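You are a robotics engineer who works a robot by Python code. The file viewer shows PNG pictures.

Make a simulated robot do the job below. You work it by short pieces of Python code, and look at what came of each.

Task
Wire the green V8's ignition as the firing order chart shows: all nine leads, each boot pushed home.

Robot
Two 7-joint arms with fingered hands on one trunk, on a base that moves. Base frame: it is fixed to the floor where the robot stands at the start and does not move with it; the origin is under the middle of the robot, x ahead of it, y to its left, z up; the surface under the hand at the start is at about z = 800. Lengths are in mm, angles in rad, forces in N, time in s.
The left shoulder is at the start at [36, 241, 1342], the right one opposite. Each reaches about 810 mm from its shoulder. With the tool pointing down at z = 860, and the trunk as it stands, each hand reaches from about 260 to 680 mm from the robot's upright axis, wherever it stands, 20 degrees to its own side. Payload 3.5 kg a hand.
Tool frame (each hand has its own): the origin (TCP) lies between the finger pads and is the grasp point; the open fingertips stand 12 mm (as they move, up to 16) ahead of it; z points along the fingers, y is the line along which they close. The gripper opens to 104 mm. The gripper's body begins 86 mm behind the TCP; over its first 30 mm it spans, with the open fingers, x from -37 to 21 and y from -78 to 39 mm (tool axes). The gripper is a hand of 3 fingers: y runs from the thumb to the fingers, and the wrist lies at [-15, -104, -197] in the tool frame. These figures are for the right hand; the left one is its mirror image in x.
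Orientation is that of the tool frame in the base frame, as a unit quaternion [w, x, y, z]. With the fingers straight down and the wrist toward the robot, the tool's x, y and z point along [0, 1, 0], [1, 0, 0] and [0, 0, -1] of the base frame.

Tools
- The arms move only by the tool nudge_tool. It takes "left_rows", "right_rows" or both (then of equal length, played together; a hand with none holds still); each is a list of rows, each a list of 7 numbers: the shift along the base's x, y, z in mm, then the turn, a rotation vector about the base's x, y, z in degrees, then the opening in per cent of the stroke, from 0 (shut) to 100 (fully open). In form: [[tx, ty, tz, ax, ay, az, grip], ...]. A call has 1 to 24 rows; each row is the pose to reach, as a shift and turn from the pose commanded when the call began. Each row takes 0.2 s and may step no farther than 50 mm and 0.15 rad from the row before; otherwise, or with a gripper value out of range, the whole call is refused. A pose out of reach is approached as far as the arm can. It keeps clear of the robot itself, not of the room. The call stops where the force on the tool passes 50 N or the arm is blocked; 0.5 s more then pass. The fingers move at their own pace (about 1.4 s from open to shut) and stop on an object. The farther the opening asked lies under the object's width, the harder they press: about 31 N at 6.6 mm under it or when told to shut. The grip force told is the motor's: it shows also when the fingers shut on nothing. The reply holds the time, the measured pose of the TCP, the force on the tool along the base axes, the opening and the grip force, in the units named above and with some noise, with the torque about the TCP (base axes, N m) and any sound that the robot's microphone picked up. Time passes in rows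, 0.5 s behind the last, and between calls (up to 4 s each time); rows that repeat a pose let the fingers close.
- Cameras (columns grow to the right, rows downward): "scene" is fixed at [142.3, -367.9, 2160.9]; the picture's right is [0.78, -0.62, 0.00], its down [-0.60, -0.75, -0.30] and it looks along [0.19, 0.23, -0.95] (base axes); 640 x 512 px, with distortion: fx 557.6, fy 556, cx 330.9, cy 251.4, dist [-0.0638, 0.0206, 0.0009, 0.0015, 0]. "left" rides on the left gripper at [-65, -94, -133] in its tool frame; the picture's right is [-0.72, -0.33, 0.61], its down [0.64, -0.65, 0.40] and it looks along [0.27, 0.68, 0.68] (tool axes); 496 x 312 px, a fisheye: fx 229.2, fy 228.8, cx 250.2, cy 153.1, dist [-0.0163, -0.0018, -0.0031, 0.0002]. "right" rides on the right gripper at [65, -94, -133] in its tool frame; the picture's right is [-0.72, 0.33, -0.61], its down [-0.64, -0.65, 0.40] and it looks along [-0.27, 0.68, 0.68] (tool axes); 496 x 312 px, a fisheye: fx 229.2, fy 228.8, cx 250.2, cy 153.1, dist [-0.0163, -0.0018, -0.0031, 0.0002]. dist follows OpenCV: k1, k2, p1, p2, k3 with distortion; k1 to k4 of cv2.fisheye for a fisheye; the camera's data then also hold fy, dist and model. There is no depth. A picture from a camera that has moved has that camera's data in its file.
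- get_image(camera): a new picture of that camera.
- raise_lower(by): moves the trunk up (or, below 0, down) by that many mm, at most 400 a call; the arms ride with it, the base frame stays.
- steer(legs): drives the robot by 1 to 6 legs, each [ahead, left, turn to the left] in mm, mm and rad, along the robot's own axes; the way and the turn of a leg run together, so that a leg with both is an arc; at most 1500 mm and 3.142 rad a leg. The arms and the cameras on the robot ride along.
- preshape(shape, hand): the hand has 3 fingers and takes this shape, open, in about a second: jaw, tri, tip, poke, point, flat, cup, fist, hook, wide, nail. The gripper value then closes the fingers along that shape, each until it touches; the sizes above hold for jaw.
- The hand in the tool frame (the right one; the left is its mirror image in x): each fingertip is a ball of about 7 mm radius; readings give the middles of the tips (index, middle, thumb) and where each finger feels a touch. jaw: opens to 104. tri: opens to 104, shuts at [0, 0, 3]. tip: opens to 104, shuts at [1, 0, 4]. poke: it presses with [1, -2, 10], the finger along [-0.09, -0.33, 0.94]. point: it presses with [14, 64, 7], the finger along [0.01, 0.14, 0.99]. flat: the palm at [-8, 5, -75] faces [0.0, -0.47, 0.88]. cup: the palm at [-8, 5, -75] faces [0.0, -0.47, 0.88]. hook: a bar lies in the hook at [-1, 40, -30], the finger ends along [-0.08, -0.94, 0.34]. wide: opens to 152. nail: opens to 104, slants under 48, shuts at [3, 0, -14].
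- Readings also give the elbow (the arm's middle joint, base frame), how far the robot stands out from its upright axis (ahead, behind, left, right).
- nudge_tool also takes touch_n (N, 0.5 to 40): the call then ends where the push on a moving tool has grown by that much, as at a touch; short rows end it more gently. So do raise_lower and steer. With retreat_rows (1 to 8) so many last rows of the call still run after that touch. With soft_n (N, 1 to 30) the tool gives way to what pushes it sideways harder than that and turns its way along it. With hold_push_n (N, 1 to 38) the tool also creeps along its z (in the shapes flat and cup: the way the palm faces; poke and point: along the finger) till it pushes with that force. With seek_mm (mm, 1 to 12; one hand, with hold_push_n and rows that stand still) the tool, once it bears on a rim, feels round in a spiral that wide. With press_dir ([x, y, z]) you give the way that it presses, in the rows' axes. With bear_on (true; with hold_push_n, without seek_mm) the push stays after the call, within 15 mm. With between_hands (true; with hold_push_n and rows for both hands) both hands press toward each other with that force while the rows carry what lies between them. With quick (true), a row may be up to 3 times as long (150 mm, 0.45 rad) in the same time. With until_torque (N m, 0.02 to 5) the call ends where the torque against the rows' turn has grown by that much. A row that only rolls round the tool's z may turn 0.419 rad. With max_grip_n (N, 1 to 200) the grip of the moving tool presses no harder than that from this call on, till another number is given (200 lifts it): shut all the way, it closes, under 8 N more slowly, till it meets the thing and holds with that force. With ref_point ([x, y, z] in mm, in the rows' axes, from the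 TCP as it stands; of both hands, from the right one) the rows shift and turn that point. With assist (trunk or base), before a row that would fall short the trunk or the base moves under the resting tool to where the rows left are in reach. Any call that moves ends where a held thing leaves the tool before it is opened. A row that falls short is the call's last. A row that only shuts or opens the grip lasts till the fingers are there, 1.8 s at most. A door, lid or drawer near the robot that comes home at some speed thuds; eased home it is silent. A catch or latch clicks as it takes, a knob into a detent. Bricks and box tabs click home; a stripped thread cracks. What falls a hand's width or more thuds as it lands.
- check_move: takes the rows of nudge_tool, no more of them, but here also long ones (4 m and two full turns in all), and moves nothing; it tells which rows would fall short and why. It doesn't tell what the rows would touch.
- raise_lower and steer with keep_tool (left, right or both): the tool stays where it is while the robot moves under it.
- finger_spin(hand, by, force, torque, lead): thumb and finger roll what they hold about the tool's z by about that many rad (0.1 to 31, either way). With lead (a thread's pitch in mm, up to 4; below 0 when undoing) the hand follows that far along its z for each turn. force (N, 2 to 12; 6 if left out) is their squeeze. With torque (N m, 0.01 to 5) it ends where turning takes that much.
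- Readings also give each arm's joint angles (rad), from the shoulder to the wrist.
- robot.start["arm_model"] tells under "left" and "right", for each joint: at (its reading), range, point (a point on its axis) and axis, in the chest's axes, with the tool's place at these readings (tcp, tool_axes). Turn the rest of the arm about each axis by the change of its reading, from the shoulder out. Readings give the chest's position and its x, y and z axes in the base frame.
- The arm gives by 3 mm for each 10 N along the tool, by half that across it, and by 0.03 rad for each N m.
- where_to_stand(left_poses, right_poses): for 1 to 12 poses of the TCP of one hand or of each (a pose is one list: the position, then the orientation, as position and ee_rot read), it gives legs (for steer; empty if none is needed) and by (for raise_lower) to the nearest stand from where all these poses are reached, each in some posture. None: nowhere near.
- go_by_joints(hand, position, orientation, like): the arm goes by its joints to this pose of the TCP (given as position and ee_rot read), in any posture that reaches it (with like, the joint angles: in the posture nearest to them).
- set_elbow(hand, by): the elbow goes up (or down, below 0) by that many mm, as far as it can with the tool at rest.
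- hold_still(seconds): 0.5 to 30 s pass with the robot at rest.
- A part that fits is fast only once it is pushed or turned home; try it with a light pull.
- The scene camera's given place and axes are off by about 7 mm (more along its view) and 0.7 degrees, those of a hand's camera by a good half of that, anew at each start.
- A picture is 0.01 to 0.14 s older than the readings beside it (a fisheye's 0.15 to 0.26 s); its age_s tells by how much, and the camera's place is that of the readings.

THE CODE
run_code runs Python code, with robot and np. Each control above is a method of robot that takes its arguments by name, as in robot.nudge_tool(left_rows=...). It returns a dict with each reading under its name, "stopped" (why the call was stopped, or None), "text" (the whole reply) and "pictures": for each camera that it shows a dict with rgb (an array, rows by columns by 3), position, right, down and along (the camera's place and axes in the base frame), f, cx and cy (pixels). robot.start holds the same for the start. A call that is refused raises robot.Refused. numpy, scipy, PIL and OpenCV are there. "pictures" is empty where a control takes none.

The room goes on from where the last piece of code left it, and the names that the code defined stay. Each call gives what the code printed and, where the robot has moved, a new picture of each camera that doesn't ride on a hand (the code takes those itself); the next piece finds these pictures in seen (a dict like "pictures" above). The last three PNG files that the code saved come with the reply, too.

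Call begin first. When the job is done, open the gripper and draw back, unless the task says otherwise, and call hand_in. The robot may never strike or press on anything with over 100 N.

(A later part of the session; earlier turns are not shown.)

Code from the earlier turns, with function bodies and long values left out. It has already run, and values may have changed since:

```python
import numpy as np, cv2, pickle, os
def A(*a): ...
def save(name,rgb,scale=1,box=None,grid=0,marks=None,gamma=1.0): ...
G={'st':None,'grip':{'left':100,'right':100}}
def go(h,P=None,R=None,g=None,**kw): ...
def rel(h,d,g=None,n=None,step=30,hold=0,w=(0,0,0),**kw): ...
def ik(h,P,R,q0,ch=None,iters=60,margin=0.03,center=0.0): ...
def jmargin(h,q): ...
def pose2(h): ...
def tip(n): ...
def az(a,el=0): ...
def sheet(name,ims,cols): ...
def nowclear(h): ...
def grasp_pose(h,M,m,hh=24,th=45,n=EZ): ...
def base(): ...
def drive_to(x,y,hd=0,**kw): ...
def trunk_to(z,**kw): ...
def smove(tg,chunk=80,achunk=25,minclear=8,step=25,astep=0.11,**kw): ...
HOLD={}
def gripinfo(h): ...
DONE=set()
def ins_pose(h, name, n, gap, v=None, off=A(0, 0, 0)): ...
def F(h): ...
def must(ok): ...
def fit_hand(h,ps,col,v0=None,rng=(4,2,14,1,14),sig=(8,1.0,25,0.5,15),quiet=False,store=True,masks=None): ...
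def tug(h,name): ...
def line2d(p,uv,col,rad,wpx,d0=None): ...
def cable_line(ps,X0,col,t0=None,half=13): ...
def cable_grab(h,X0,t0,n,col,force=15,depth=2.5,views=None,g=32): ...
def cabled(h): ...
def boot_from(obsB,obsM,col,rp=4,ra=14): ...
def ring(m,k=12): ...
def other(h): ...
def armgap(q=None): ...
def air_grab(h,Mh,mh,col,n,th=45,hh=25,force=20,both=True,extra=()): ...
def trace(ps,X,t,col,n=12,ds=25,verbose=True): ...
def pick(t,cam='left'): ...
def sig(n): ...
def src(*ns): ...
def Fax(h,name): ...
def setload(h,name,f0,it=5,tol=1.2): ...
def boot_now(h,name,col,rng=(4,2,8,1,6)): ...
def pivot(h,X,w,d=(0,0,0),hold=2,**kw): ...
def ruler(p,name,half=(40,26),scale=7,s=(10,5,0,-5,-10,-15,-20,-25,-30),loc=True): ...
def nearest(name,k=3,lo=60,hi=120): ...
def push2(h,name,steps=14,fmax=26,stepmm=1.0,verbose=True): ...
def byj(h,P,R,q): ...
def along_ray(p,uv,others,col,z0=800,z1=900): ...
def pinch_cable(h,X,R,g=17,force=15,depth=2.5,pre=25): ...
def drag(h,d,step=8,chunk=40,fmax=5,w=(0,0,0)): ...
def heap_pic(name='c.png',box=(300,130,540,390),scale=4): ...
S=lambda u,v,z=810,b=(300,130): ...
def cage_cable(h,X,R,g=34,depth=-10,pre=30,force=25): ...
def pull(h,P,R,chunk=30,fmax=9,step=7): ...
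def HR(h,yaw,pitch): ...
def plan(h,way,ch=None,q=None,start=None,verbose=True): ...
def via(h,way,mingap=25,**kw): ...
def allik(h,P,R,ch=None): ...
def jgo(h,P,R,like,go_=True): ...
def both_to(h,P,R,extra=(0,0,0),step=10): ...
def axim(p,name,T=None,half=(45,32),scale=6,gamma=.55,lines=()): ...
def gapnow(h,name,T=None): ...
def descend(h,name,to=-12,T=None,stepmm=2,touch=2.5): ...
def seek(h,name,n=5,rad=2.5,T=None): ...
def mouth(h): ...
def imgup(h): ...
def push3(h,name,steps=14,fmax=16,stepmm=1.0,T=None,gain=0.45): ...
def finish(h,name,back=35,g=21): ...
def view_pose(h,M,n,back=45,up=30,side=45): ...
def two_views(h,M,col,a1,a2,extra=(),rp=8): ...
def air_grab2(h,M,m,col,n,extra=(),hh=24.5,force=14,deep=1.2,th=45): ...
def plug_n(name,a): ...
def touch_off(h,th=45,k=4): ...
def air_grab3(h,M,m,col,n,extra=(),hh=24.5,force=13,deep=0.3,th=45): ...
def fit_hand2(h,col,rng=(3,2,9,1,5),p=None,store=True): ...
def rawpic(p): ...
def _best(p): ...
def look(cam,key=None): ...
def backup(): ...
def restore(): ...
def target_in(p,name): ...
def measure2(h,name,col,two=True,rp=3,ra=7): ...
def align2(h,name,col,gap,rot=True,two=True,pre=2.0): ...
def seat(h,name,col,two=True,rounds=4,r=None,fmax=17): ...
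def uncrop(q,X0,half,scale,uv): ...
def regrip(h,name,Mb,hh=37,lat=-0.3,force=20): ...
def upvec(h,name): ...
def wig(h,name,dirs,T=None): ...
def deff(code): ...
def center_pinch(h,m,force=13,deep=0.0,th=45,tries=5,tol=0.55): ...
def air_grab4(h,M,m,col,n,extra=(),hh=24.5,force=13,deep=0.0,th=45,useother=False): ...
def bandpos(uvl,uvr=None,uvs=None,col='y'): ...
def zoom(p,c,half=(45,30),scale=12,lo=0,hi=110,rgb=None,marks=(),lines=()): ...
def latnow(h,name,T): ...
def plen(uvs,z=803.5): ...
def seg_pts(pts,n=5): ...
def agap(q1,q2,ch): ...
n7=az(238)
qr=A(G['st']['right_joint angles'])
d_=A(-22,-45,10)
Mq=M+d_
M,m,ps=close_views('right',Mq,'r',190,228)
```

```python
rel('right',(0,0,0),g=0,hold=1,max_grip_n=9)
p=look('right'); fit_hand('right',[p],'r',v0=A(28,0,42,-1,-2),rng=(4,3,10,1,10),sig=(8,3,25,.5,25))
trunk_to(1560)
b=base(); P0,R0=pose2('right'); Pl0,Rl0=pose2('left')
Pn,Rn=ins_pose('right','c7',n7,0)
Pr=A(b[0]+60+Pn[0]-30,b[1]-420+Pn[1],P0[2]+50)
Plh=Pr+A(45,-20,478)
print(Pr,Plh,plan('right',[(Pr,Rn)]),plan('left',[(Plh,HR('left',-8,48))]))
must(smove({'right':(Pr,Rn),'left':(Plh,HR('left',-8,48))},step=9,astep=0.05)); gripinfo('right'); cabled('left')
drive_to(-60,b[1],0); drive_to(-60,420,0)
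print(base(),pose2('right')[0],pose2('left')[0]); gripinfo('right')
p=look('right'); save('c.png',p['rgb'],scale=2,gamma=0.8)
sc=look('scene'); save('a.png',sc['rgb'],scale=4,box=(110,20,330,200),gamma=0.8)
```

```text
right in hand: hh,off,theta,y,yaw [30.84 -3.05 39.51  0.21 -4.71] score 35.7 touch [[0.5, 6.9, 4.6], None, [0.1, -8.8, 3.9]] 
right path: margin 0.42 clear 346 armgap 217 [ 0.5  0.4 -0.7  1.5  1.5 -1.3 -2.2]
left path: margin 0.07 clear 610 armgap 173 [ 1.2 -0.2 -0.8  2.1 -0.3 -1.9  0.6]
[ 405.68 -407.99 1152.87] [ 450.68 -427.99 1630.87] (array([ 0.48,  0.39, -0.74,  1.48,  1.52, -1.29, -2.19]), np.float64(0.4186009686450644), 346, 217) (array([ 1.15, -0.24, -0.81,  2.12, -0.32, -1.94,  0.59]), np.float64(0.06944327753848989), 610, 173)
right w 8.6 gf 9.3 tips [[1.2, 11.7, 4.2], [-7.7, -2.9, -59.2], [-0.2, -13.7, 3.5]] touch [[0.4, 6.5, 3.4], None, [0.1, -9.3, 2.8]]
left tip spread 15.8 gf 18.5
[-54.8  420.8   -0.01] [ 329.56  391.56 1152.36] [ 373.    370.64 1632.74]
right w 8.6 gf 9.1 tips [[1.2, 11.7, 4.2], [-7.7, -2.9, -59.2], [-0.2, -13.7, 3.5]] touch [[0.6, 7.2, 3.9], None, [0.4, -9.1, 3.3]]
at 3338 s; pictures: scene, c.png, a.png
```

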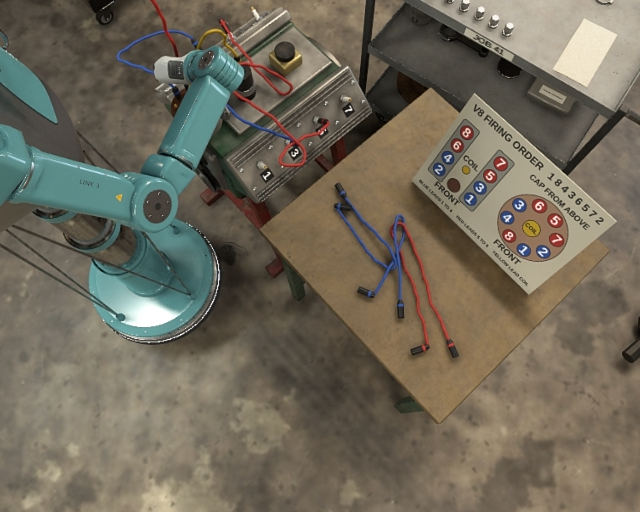

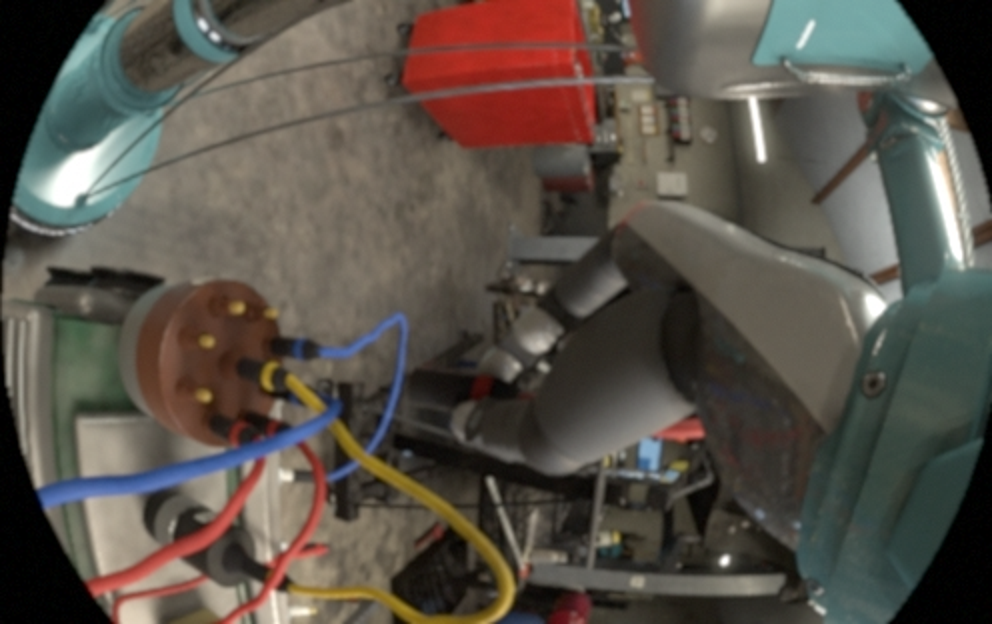

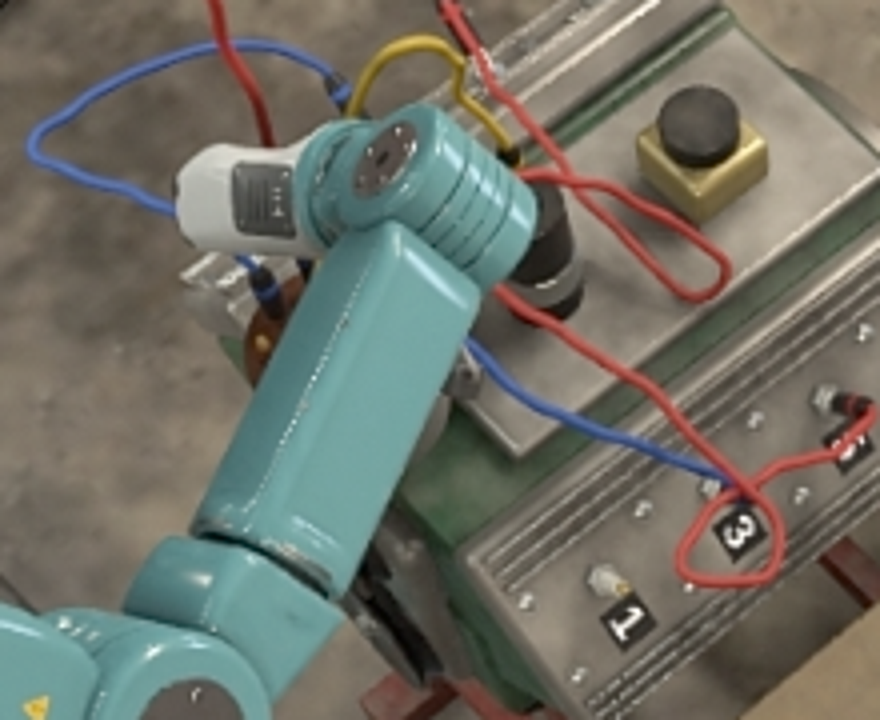

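```python
HOLD['right']=A(29,0.2,41,-0.8,-3)
trunk_to(1435)
print(pose2('right')[0],F('right').round(1))
P,R=ins_pose('right','c7',n7,24)
both_to('right',P,R,step=7,extra=(0,0,-5))
P,R=ins_pose('right','c7',n7,15)
both_to('right',P,R,step=5)
gripinfo('right'); print(F('right').round(1),G['st']['right_joint angles'])
H_prev=HOLD['right'].copy()
r=measure2('right','c7','r',two=False); T=r['T']; print(T-tip('c7'))
save('c.png',r['ps'][0]['rgb'],scale=2,gamma=0.8)
Hfit=HOLD['right'].copy(); HOLD['right']=H_prev
look2('right','c7',T,'r',fit=False,lo=10,hi=110,oth=False)
sheet('b.png',r['ims'],2)
```

```text
[ 328.51  391.11 1027.62] [ 0.  -0.5 -0.6]
right w 9.8 gf 9.1 tips [[1.2, 10.9, 4.1], [-7.7, -2.9, -59.2], [-0.9, -14.1, 3.6]] touch [[0.0, 7.3, 4.2], None, [0.4, -9.0, 3.2]]
[-1.1  0.1 -0.2] [0.524, 0.279, -0.653, 1.307, 1.461, -1.384, -2.34]
hold [28.7 -0.8 40.7 -1.4 -1.1] score 19 | lat [-0.9 -2.5  0. ] gap 15.0 tilt 2.3 [(3, False)]  [0. 0. 0.]
[0.99 3.37 0.9 ]
lat [-1.6 -3.9  0. ] gap 14.4 tilt 0.4 [-0.01  0.    0.  ]
at 3349 s; pictures: scene, c.png, a.png, b.png
```

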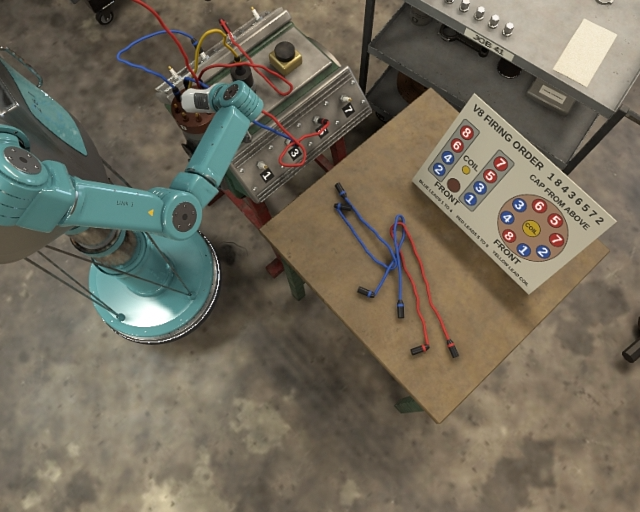

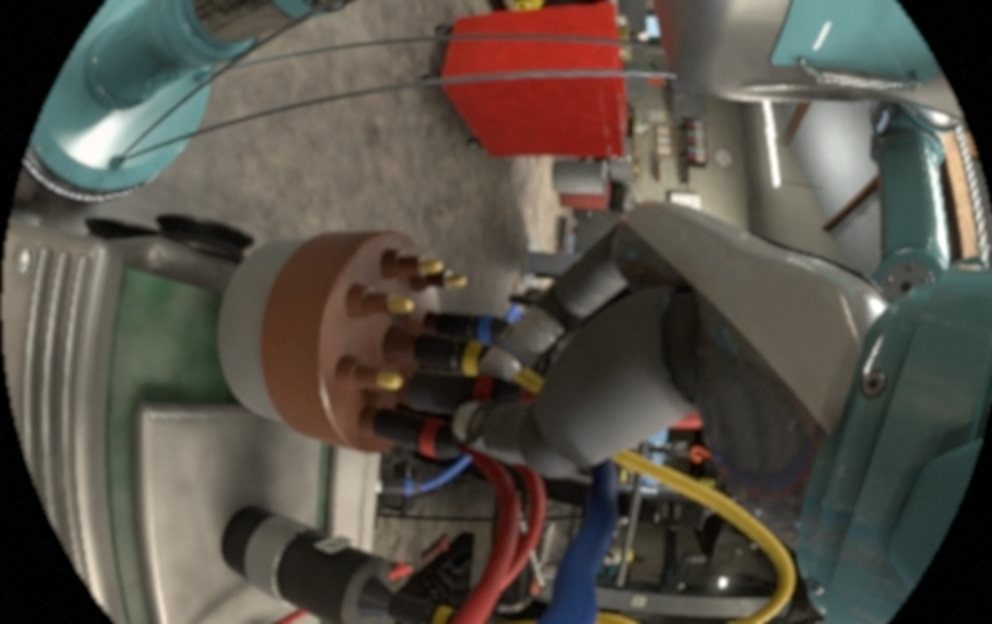

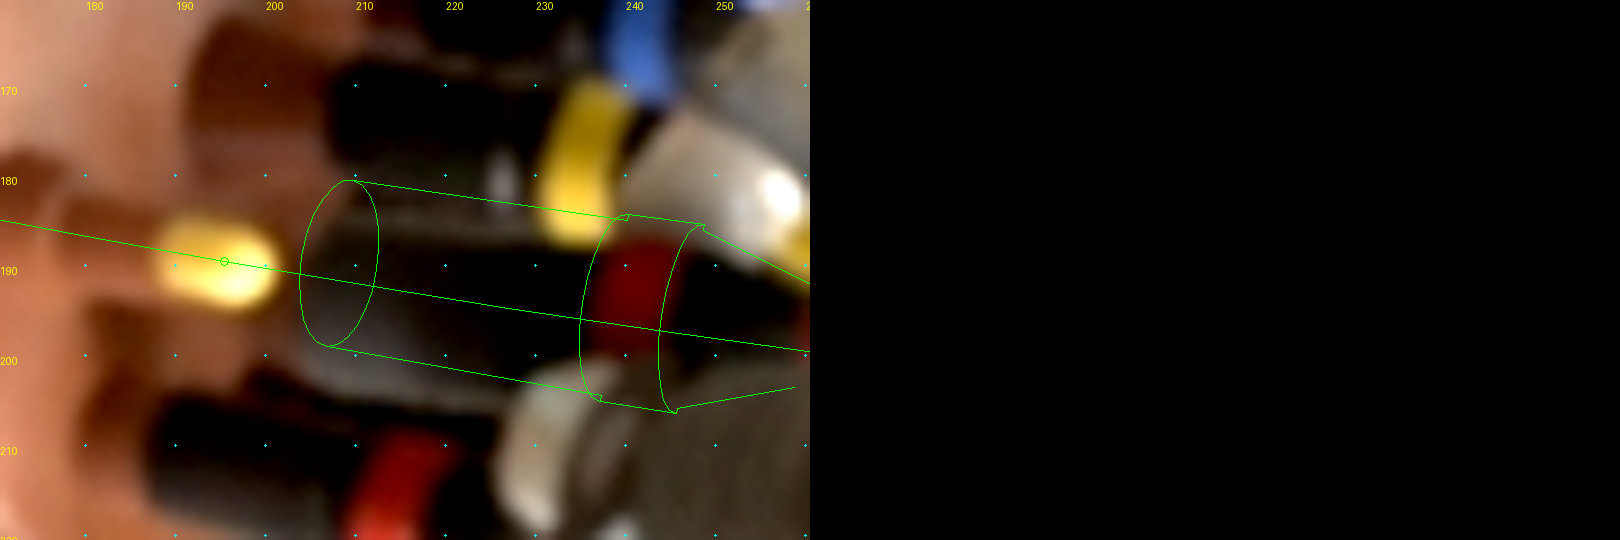

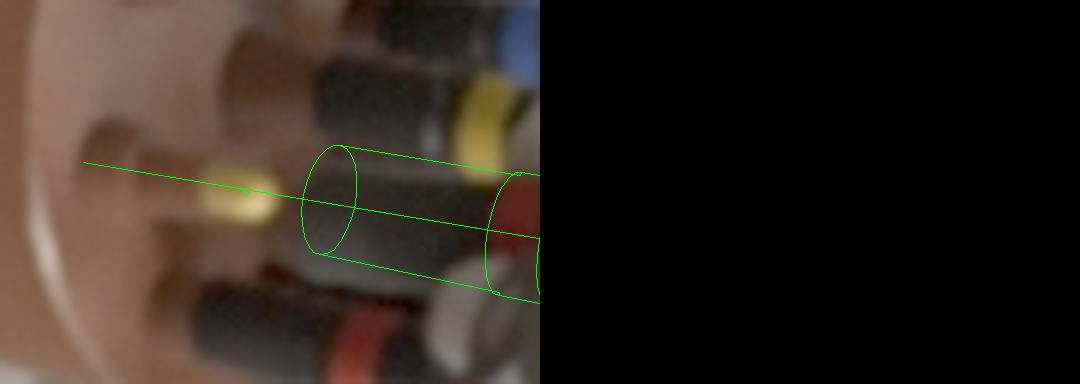

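```python
p=look('right')
for yw in (-4,-7,-10):
    hold_manual('right',p,(207.6,193.5),(240.5,196.6),y=-1.6,yaw=yw); print(yw,HOLD['right'].round(1))
hold_manual('right',p,(207.6,193.5),(240.5,196.6),y=-1.6,yaw=-7)
T=T+A(0.4,0,0)
look2('right','c7',T,'r',fit=False,lo=10,hi=110,oth=False)
```

```text
hold [30.8 -0.6 35.2 -1.6 -4. ] res [-0.3  0.2  0.3 -0.1]
-4 [30.8 -0.6 35.2 -1.6 -4. ]
hold [30.2 -0.3 37.5 -1.6 -7. ] res [-1.   0.5  0.9 -0.3]
-7 [30.2 -0.3 37.5 -1.6 -7. ]
hold [ 29.7  -0.2  40.4  -1.6 -10. ] res [-1.6  0.7  1.4 -0.4]
-10 [ 29.7  -0.2  40.4  -1.6 -10. ]
hold [30.2 -0.3 37.5 -1.6 -7. ] res [-1.   0.5  0.9 -0.3]
lat [ 1.7 -3.6  0. ] gap 13.3 tilt 4.9 [0.08 0.01 0.  ]
at 3356 s; pictures: scene, a.png
```

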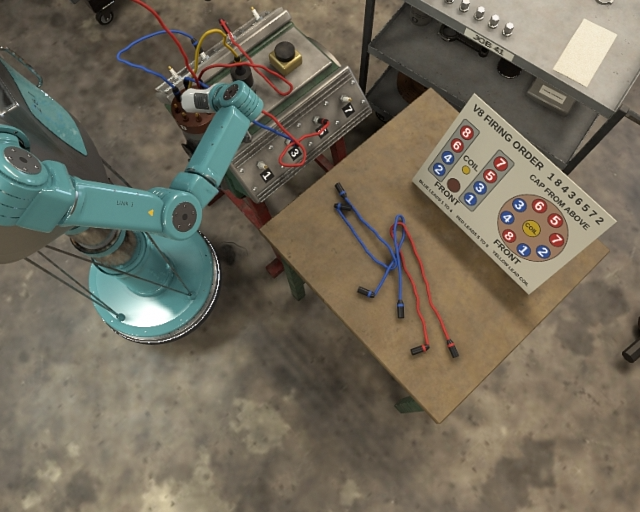

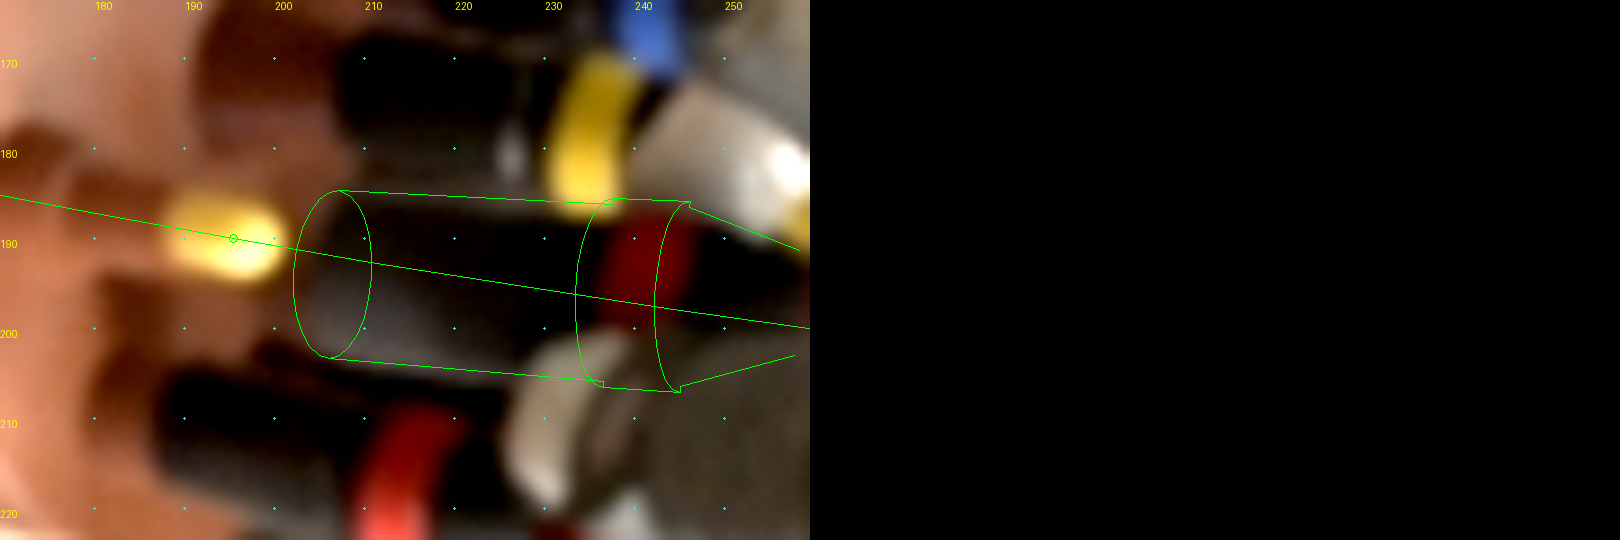

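```python
HOLD['right'][0]=29.0
T=tip('c7')+A(1.3,2.3,0.9)
rel('left',(0,0,-20),n=3)
put_over('right','c7',T,7,rot=1.0)
descend('right','c7',to=-11,T=T)
gripinfo('right'); print(F('right').round(1),pinch_lat('right','c7',T),G['st']['right_joint angles'])
look2('right','c7',T,'r',fit=False,lo=10,hi=110,oth=False)
```

```text
turn [-0.6  4.9  0. ] shift [-1.8  2.7 -7.7]
  gap 3.2 F 0.4 [-1.1 -0.1  0. ]
  gap -6.5 F 3.1 [ 0.4 -1.6  0. ]
descend ends at gap -6.5
right w 8.2 gf 9.1 tips [[1.2, 10.9, 4.1], [-7.7, -2.9, -59.2], [-0.9, -14.1, 3.6]] touch [[-0.4, 7.1, 4.4], None, [-1.5, -8.8, 4.2]]
[ 0.4 -1.6  3.1] (array([-1.48, -0.48,  0.  ]), np.float64(22.172408189347493)) [0.559, 0.23, -0.665, 1.161, 1.477, -1.408, -2.367]
lat [-0.8 -0.6  0. ] gap -6.5 tilt 0.3 [0.01 0.   0.  ]
at 3372 s; pictures: scene, a.png
```

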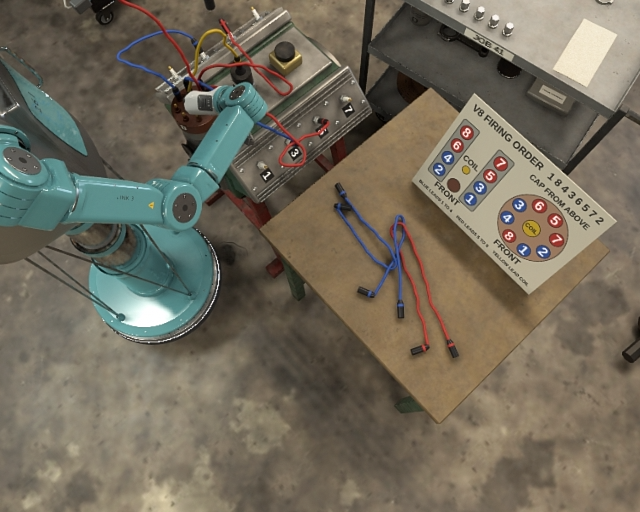

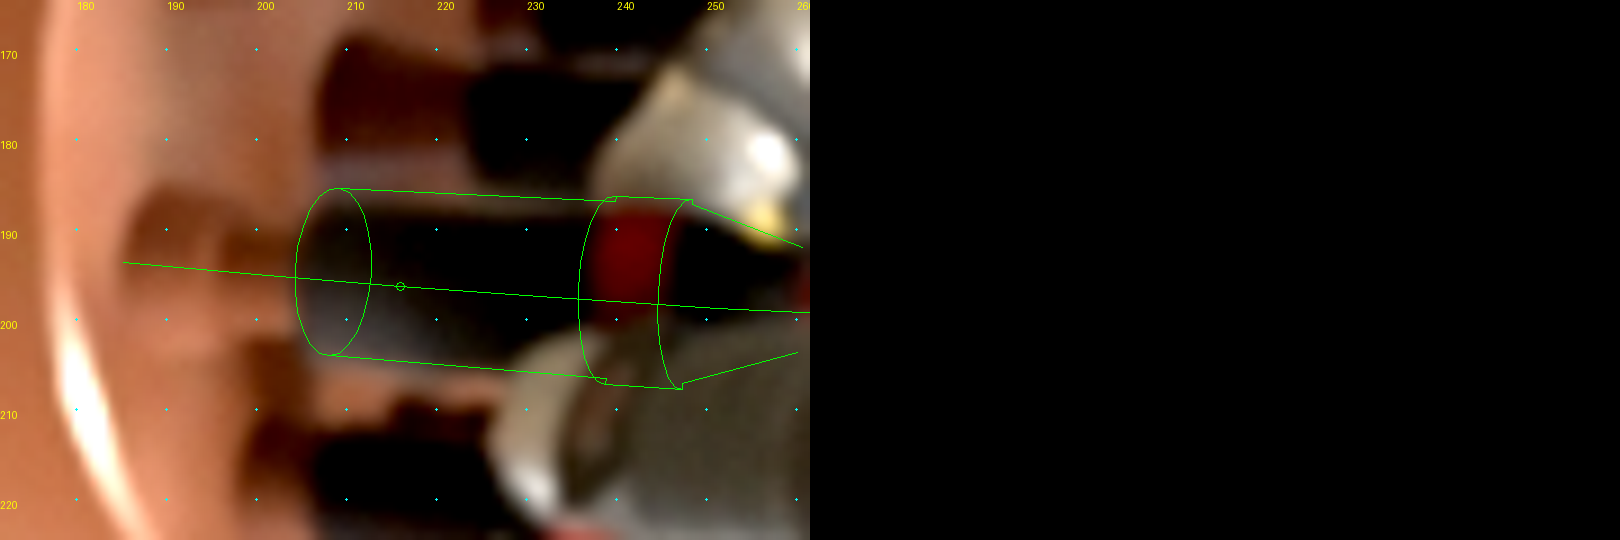

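```python
rel('right',(1.5,-1.0,0.4),n=2,hold=2); print(F('right').round(1))
rel('left',(0,0,-8),n=2)
push3('right','c7',steps=7,fmax=7,T=T)
look2('right','c7',T,'r',fit=False,lo=10,hi=110,oth=False)
```

```text
[-0.2 -0.4  1.1]
 1 gap -6.7 [-0.4  0.4  0. ] F 2.6 [ 0.5 -0.6  0. ]  8.2 [-0.2, -14.7, 3.5]
 2 gap -8.3 [-0.7 -0.1  0. ] F 4.3 [ 0.2 -0.7  0. ]  8.3 [-0.2, -14.7, 3.5]
 3 gap -8.9 [ 0.2 -0.4  0. ] F 5.9 [-0.9 -0.   0. ]  8.8 [-0.3, -13.1, 1.9]
 4 gap -8.6 [ 0.2 -0.2  0. ] F 5.6 [-0.9  0.3  0. ]  8.8 [-0.3, -13.1, 1.9]
 5 gap -9.7 [ 0.3 -0.   0. ] F 5.8 [-0.8 -0.4  0. ]  9.0 [-0.3, -13.1, 1.9]
 6 gap -10.1 [ 0.2 -0.2  0. ] F 6.6 [-1.3 -0.5  0. ]  9.0 [-0.3, -13.1, 1.9]
 7 gap -11.5 [-0.8  0.1  0. ] F 6.4 [-0.5 -0.1  0. ]  9.0 [-0.3, -13.1, 1.9]
lat [-0.  -1.2  0. ] gap -11.2 tilt 0.3 [0. 0. 0.]
at 3380 s; pictures: scene, a.png
```

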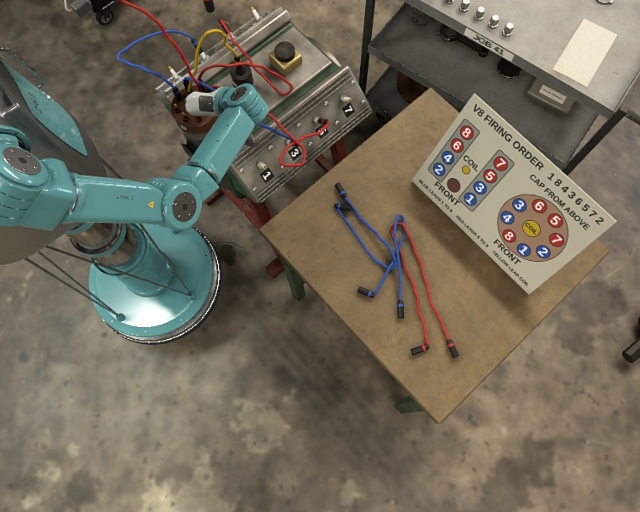

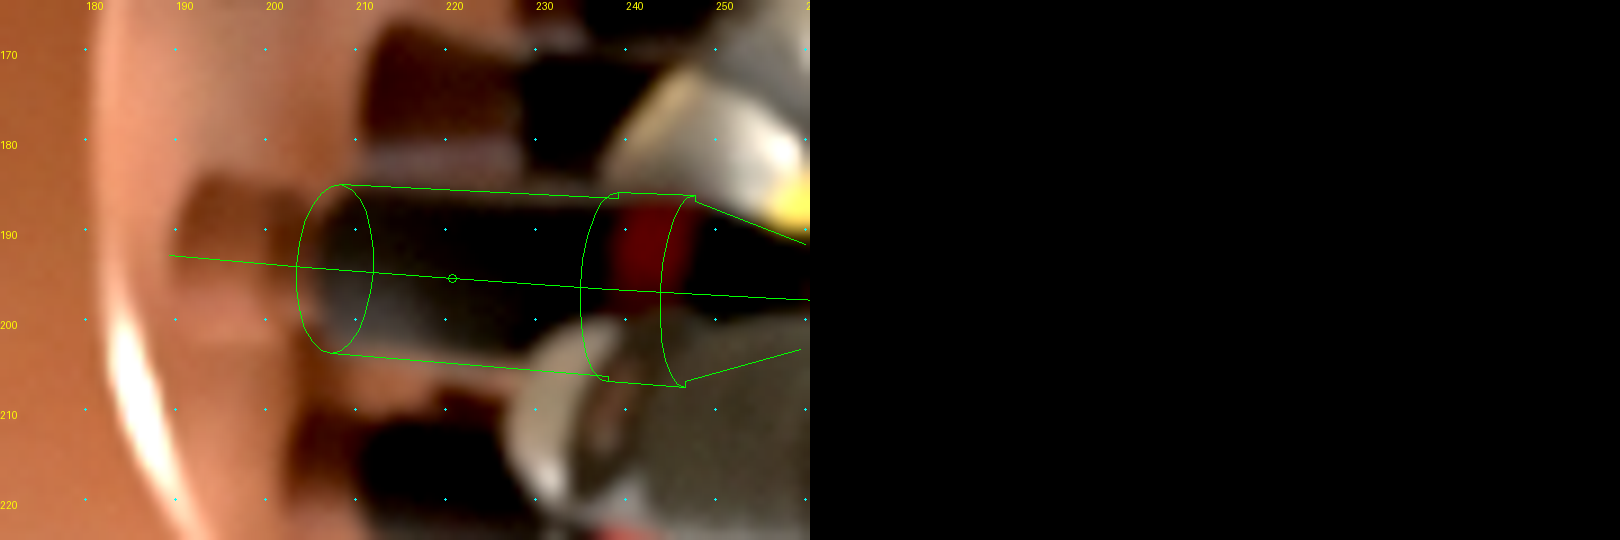

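```python
T=T+A(0,-1,0)
regrip2('right','c7','r',T,n7)
print(touch_off('right',44),pinch_lat('right','c7',T))
look2('right','c7',T,'r',fit=False,lo=10,hi=110,oth=False)
```

```text
free boot: gap -12.0 lat [-0.1  3.3  0. ] tilt 0.7 [-0.15 -0.07 -0.06]
open [-1.1 -0.1  1.4]
6 right w 9.8 gf 6.2 tips [[0.1, 13.2, 4.0], [-9.1, -2.8, -54.5], [0.4, -13.1, 3.1]] touch [[-0.4, 9.0, 4.1], None, [0.3, -7.0, 4.2]]
20 right w 10.9 gf 20.2 tips [[-0.3, 13.0, 4.7], [-8.2, -2.4, -58.7], [-0.1, -11.8, 2.4]] touch [[0.4, 9.0, 4.3], None, [-0.2, -7.2, 3.1]]
(-0.15, array([-0.2 , -0.12,  0.  ]))
(0.19689289147264205, 16.25) (array([-1.16,  0.28,  0.  ]), np.float64(25.388539396045303))
lat [ 0.1 -0.1  0. ] gap -11.2 tilt 0.3 [-0.  0.  0.]
at 3390 s; pictures: scene, a.png
```

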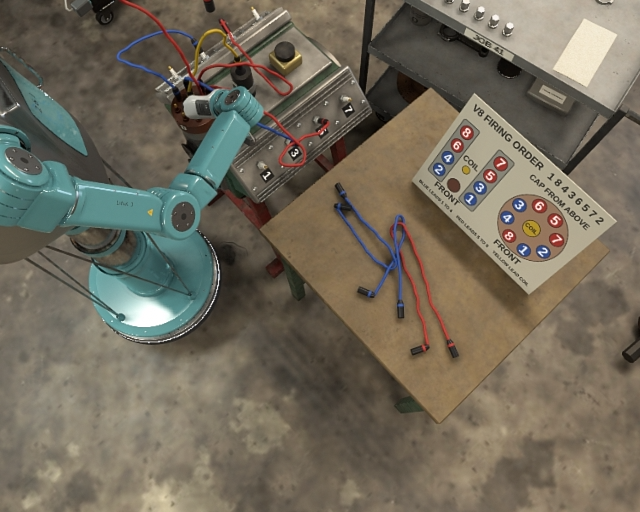

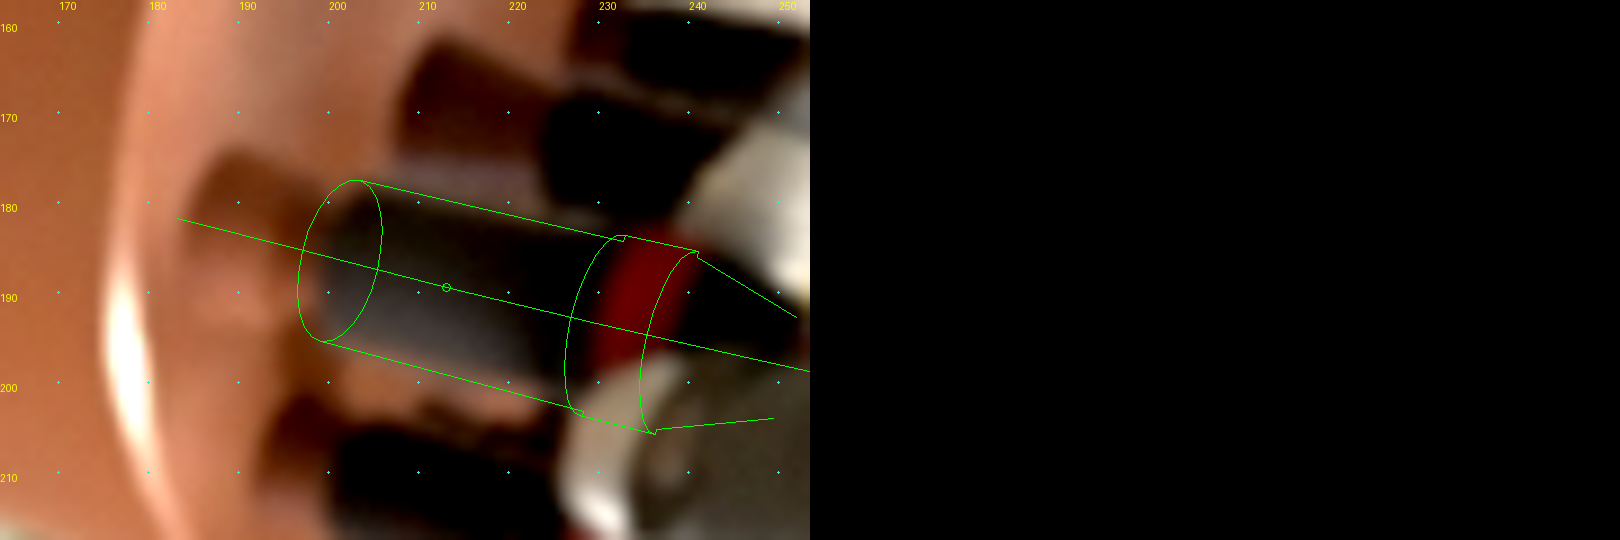

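```python
rel('left',(0,0,-6),n=2)
ok=push2('right','c7',steps=14,fmax=19.5); print(ok)
look2('right','c7',T,'r',fit=False,lo=10,hi=110,oth=False)
```

```text
1 went 0.1 [-0.1  0.1  0. ] F 1.9 [-0.3 -0.4  0. ]  10.8 20.1 [-0.1, -11.8, 2.4]
 2 went 0.8 [-0.7  0.2  0. ] F 4.4 [-0.9 -0.2  0. ]  10.8 20.2 [-0.1, -11.8, 2.4]
 3 went 0.8 [-0.5  0.3  0. ] F 4.4 [0.2 0.3 0. ]  10.8 20.1 [-0.1, -11.8, 2.4]
 4 went 1.6 [-0.9  0.7  0. ] F 6.0 [-0.8 -0.2  0. ]  10.8 20.2 [-1.4, -12.6, 2.8]
 5 went 1.9 [-0.9  1.3  0. ] F 8.5 [-0.9 -0.2  0. ]  10.8 19.9 [-1.4, -12.6, 2.8]
 6 went 1.8 [-0.9  1.3  0. ] F 8.3 [-0.7  0.2  0. ]  10.8 20.6 [-1.4, -12.6, 2.8]
 7 went 2.4 [0.5 0.4 0. ] F 11.0 [-0.4 -0.5  0. ]  10.8 20.1 [-0.3, -12.2, 3.2]
 8 went 3.2 [-0.2 -1.   0. ] F 12.3 [-0.9  0.7  0. ]  10.8 20.5 [-0.3, -12.2, 3.2]
 9 went 3.6 [-0.6 -0.4  0. ] F 12.6 [-0.7 -0.5  0. ]  10.8 19.9 [-0.3, -12.2, 3.2]
10 went 4.0 [-0.5 -0.4  0. ] F 14.0 [-0.2  0.1  0. ]  10.8 20.3 [-0.9, -12.1, 2.9]
11 went 4.0 [-0.2 -0.7  0. ] F 14.7 [-0.7  0.4  0. ]  10.7 19.7 [-0.9, -12.1, 2.9]
12 went 5.9 [ 0.3 -0.3  0. ] F 12.1 [-0.9  0.3  0. ] snap 10.2 20.1 [-0.8, -12.4, 2.7]
snap
lat [ 0.6 -0.2  0. ] gap -17.0 tilt 0.6 [0.   0.01 0.  ]
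at 3400 s; pictures: scene, a.png
```

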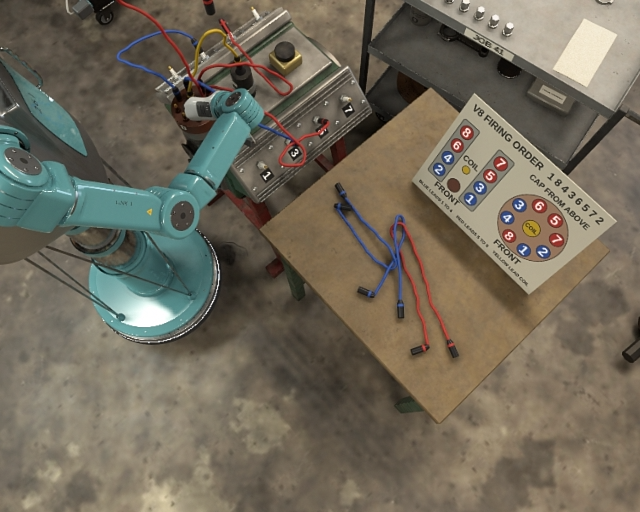

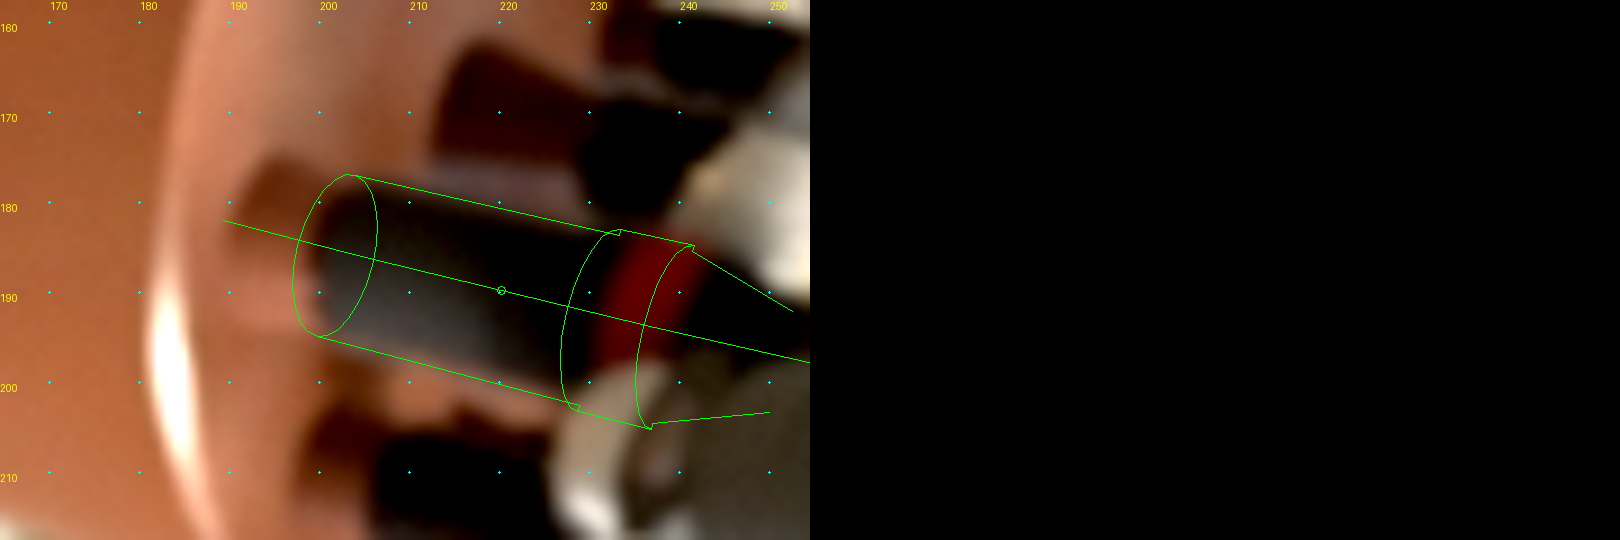

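```python
finish2('right','c7',back=45,g=24)
p=look('right'); 
r=ruler(p,'c7',loc=False)
sheet('a.png',[r],1)
save('b.png',p['rgb'],scale=2)
print(DONE, F('left'), F('right'))
```

```text
home push 16.6
pull -0.1 
pull -0.2 
released None [ 0.1  0.9 -0.4]
{'c5', 'c6', 'p4', 'c4', 'c0', 'p5', 'c3', 'p3', 'p6', 'c7', 'coil'} [-0.5 -0.6 -0.5] [ 0.1  0.9 -0.4]
at 3415 s; pictures: scene, a.png, b.png
```

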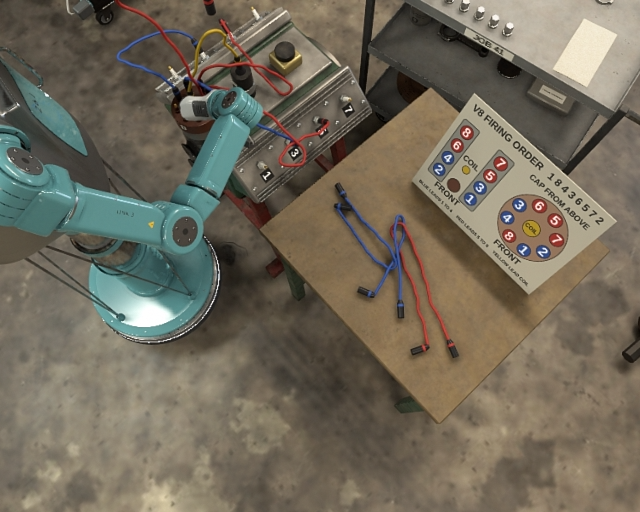

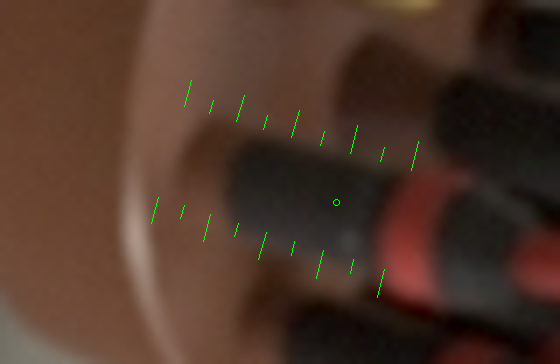

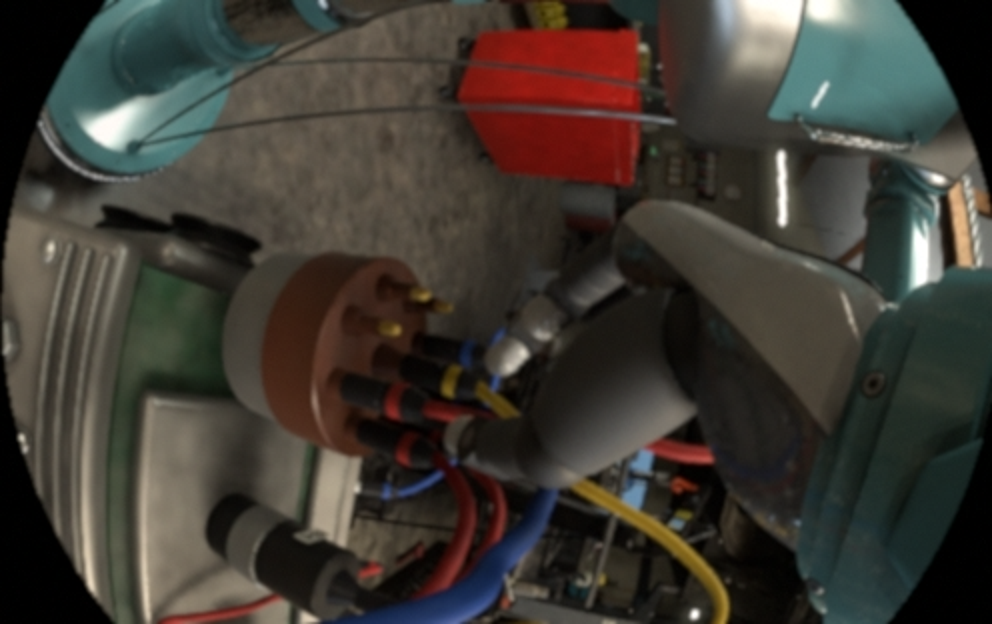

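```python
for h in ('left','right'):
    P,R=pose2(h); print(h,P.round(0),'\n',R.round(2))
print(G.keys())
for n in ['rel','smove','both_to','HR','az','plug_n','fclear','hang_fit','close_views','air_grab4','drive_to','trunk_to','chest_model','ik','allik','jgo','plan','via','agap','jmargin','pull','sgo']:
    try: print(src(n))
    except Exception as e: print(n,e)
```

```text
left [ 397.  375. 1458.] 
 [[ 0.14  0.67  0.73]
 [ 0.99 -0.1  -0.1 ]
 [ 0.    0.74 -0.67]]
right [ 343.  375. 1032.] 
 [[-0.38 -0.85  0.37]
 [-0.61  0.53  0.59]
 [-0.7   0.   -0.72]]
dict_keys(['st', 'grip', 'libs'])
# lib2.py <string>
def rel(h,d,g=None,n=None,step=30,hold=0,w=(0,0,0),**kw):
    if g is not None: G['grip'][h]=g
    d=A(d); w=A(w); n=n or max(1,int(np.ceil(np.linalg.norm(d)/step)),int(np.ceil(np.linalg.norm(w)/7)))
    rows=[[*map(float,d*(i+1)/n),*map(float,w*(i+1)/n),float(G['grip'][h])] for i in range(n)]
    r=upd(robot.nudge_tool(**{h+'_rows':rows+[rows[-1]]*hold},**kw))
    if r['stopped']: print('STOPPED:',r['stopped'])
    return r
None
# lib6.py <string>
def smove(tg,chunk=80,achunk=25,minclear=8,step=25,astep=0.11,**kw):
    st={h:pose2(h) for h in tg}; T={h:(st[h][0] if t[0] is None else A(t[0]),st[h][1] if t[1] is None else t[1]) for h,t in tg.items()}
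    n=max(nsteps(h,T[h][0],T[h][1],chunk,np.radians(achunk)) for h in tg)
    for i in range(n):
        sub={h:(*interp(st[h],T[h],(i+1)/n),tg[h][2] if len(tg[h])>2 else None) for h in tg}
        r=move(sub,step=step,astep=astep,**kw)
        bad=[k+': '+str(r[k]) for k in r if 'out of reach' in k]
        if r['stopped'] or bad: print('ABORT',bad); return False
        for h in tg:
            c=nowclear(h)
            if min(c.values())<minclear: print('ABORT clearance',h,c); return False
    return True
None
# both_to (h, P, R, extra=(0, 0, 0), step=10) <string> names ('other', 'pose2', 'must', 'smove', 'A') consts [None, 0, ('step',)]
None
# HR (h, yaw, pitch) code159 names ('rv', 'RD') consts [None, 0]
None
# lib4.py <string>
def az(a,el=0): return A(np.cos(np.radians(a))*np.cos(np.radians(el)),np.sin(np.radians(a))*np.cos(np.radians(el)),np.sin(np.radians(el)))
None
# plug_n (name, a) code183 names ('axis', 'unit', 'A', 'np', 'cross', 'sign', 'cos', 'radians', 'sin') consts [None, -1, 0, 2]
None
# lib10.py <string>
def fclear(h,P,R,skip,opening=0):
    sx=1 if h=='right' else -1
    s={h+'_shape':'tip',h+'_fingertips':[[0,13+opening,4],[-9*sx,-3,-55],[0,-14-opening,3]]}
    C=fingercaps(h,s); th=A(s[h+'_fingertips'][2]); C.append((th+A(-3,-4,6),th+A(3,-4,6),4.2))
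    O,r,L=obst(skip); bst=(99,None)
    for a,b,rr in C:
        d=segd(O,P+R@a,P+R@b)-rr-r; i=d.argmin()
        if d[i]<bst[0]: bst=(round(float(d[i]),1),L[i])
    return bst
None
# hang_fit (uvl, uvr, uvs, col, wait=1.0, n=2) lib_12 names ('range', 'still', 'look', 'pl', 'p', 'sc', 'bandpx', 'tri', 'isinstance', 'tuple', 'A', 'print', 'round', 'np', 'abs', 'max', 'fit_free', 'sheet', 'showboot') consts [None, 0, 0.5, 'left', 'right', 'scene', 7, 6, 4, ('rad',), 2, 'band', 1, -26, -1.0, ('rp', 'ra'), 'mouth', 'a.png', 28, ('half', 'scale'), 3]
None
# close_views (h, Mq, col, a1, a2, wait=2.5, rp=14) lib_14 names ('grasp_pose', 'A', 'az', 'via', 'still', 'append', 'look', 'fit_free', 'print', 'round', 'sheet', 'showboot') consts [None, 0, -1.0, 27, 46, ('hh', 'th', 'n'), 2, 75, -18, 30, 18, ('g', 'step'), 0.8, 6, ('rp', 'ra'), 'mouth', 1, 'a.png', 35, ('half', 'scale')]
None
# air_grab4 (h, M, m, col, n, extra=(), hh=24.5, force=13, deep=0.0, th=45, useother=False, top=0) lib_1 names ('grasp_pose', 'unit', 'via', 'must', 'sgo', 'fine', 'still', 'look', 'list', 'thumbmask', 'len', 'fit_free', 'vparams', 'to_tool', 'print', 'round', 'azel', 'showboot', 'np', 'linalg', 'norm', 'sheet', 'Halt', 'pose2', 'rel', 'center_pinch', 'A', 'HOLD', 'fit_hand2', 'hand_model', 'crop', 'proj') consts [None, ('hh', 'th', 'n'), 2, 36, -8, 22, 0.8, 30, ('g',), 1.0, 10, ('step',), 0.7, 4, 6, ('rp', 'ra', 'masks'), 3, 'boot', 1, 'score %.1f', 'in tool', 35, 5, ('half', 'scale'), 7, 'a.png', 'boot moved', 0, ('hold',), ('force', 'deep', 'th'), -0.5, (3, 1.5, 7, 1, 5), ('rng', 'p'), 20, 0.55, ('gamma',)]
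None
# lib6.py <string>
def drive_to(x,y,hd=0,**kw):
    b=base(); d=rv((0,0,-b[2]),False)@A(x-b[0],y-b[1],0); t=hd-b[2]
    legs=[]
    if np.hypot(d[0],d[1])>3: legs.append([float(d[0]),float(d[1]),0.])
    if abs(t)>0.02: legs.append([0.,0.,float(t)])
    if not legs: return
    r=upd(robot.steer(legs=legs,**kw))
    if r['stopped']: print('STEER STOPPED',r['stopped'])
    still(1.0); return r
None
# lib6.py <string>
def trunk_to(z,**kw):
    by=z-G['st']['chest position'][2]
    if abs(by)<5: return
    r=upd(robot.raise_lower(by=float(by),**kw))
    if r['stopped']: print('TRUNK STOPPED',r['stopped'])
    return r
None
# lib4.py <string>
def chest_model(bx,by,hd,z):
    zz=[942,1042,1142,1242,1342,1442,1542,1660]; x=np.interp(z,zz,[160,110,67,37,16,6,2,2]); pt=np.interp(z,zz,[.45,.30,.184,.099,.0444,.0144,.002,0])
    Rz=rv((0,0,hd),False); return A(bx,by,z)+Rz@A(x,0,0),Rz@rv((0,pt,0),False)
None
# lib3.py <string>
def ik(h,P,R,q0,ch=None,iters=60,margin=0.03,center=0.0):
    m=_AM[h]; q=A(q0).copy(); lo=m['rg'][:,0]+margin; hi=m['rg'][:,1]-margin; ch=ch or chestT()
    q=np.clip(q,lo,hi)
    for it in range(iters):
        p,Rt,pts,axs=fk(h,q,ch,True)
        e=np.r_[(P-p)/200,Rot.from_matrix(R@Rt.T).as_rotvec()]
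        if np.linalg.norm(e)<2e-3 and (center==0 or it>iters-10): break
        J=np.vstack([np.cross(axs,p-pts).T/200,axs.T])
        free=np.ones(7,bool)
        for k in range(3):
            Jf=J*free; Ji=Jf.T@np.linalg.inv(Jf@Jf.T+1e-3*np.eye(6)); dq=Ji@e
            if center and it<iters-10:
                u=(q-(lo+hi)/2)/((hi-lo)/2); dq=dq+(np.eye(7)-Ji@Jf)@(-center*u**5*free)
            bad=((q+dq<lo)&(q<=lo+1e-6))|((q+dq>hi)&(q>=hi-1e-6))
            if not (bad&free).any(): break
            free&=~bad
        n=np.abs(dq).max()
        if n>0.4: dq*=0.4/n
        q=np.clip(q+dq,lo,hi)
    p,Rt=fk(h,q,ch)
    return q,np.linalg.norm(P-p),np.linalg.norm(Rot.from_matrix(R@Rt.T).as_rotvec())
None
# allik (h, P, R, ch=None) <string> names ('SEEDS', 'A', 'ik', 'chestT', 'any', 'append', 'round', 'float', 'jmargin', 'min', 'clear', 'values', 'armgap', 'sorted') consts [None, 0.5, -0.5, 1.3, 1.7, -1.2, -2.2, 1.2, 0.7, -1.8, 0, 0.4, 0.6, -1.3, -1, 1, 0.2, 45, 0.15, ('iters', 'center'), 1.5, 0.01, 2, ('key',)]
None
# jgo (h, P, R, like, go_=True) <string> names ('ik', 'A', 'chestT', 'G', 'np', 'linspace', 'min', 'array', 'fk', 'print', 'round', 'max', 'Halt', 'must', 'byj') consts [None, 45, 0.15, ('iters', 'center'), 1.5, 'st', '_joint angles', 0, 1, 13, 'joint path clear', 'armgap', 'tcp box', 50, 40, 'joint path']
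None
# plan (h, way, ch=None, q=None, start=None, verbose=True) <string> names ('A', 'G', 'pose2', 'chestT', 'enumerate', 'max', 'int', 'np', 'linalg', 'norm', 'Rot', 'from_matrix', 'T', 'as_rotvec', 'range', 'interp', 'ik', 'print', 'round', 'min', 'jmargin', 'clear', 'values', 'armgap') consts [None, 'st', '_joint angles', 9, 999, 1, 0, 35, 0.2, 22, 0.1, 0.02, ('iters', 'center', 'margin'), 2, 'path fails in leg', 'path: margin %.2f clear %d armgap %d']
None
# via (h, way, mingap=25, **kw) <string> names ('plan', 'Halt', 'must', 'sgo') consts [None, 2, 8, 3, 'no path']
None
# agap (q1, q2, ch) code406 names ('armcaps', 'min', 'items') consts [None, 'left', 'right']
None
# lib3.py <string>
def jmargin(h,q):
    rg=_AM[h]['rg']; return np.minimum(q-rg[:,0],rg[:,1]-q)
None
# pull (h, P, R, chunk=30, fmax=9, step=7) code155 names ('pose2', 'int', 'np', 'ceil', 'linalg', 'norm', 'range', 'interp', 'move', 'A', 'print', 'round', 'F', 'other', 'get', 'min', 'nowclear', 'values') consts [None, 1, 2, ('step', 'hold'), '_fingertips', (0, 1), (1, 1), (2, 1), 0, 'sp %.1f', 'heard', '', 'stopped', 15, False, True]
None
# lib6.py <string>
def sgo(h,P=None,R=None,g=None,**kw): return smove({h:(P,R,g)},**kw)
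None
at 3415 s; pictures: none, as the robot has not moved
```

```python
P,R=pose2('right')
r=rel('right',-R[:,2]*60,n=8,touch_n=2.5,max_grip_n=200)
print(F('right'),pose2('right')[0].round(0), nowclear('right'))
pr=look('right'); pl=look('left')
save('a.png',pr['rgb'],scale=2); save('b.png',pl['rgb'],scale=2)
print(base(), G['st']['chest position'], np.round(G['st']['left_joint angles'],2), np.round(G['st']['right_joint angles'],2))
```

```text
[ 0.4 -0.5 -0.3] [ 322.  340. 1075.] {'upper': 416, 'fore': 287, 'wrist': 218, 'cam': 248, 'palm': 164}
[-54.8  420.8   -0.01] [-50.9, 419.0, 1435.8] [ 1.24  0.   -1.02  2.14 -0.14 -1.89  0.92] [ 0.43  0.49 -0.56  1.68  1.55 -1.47 -2.26]
at 3418 s; pictures: scene, a.png, b.png
```

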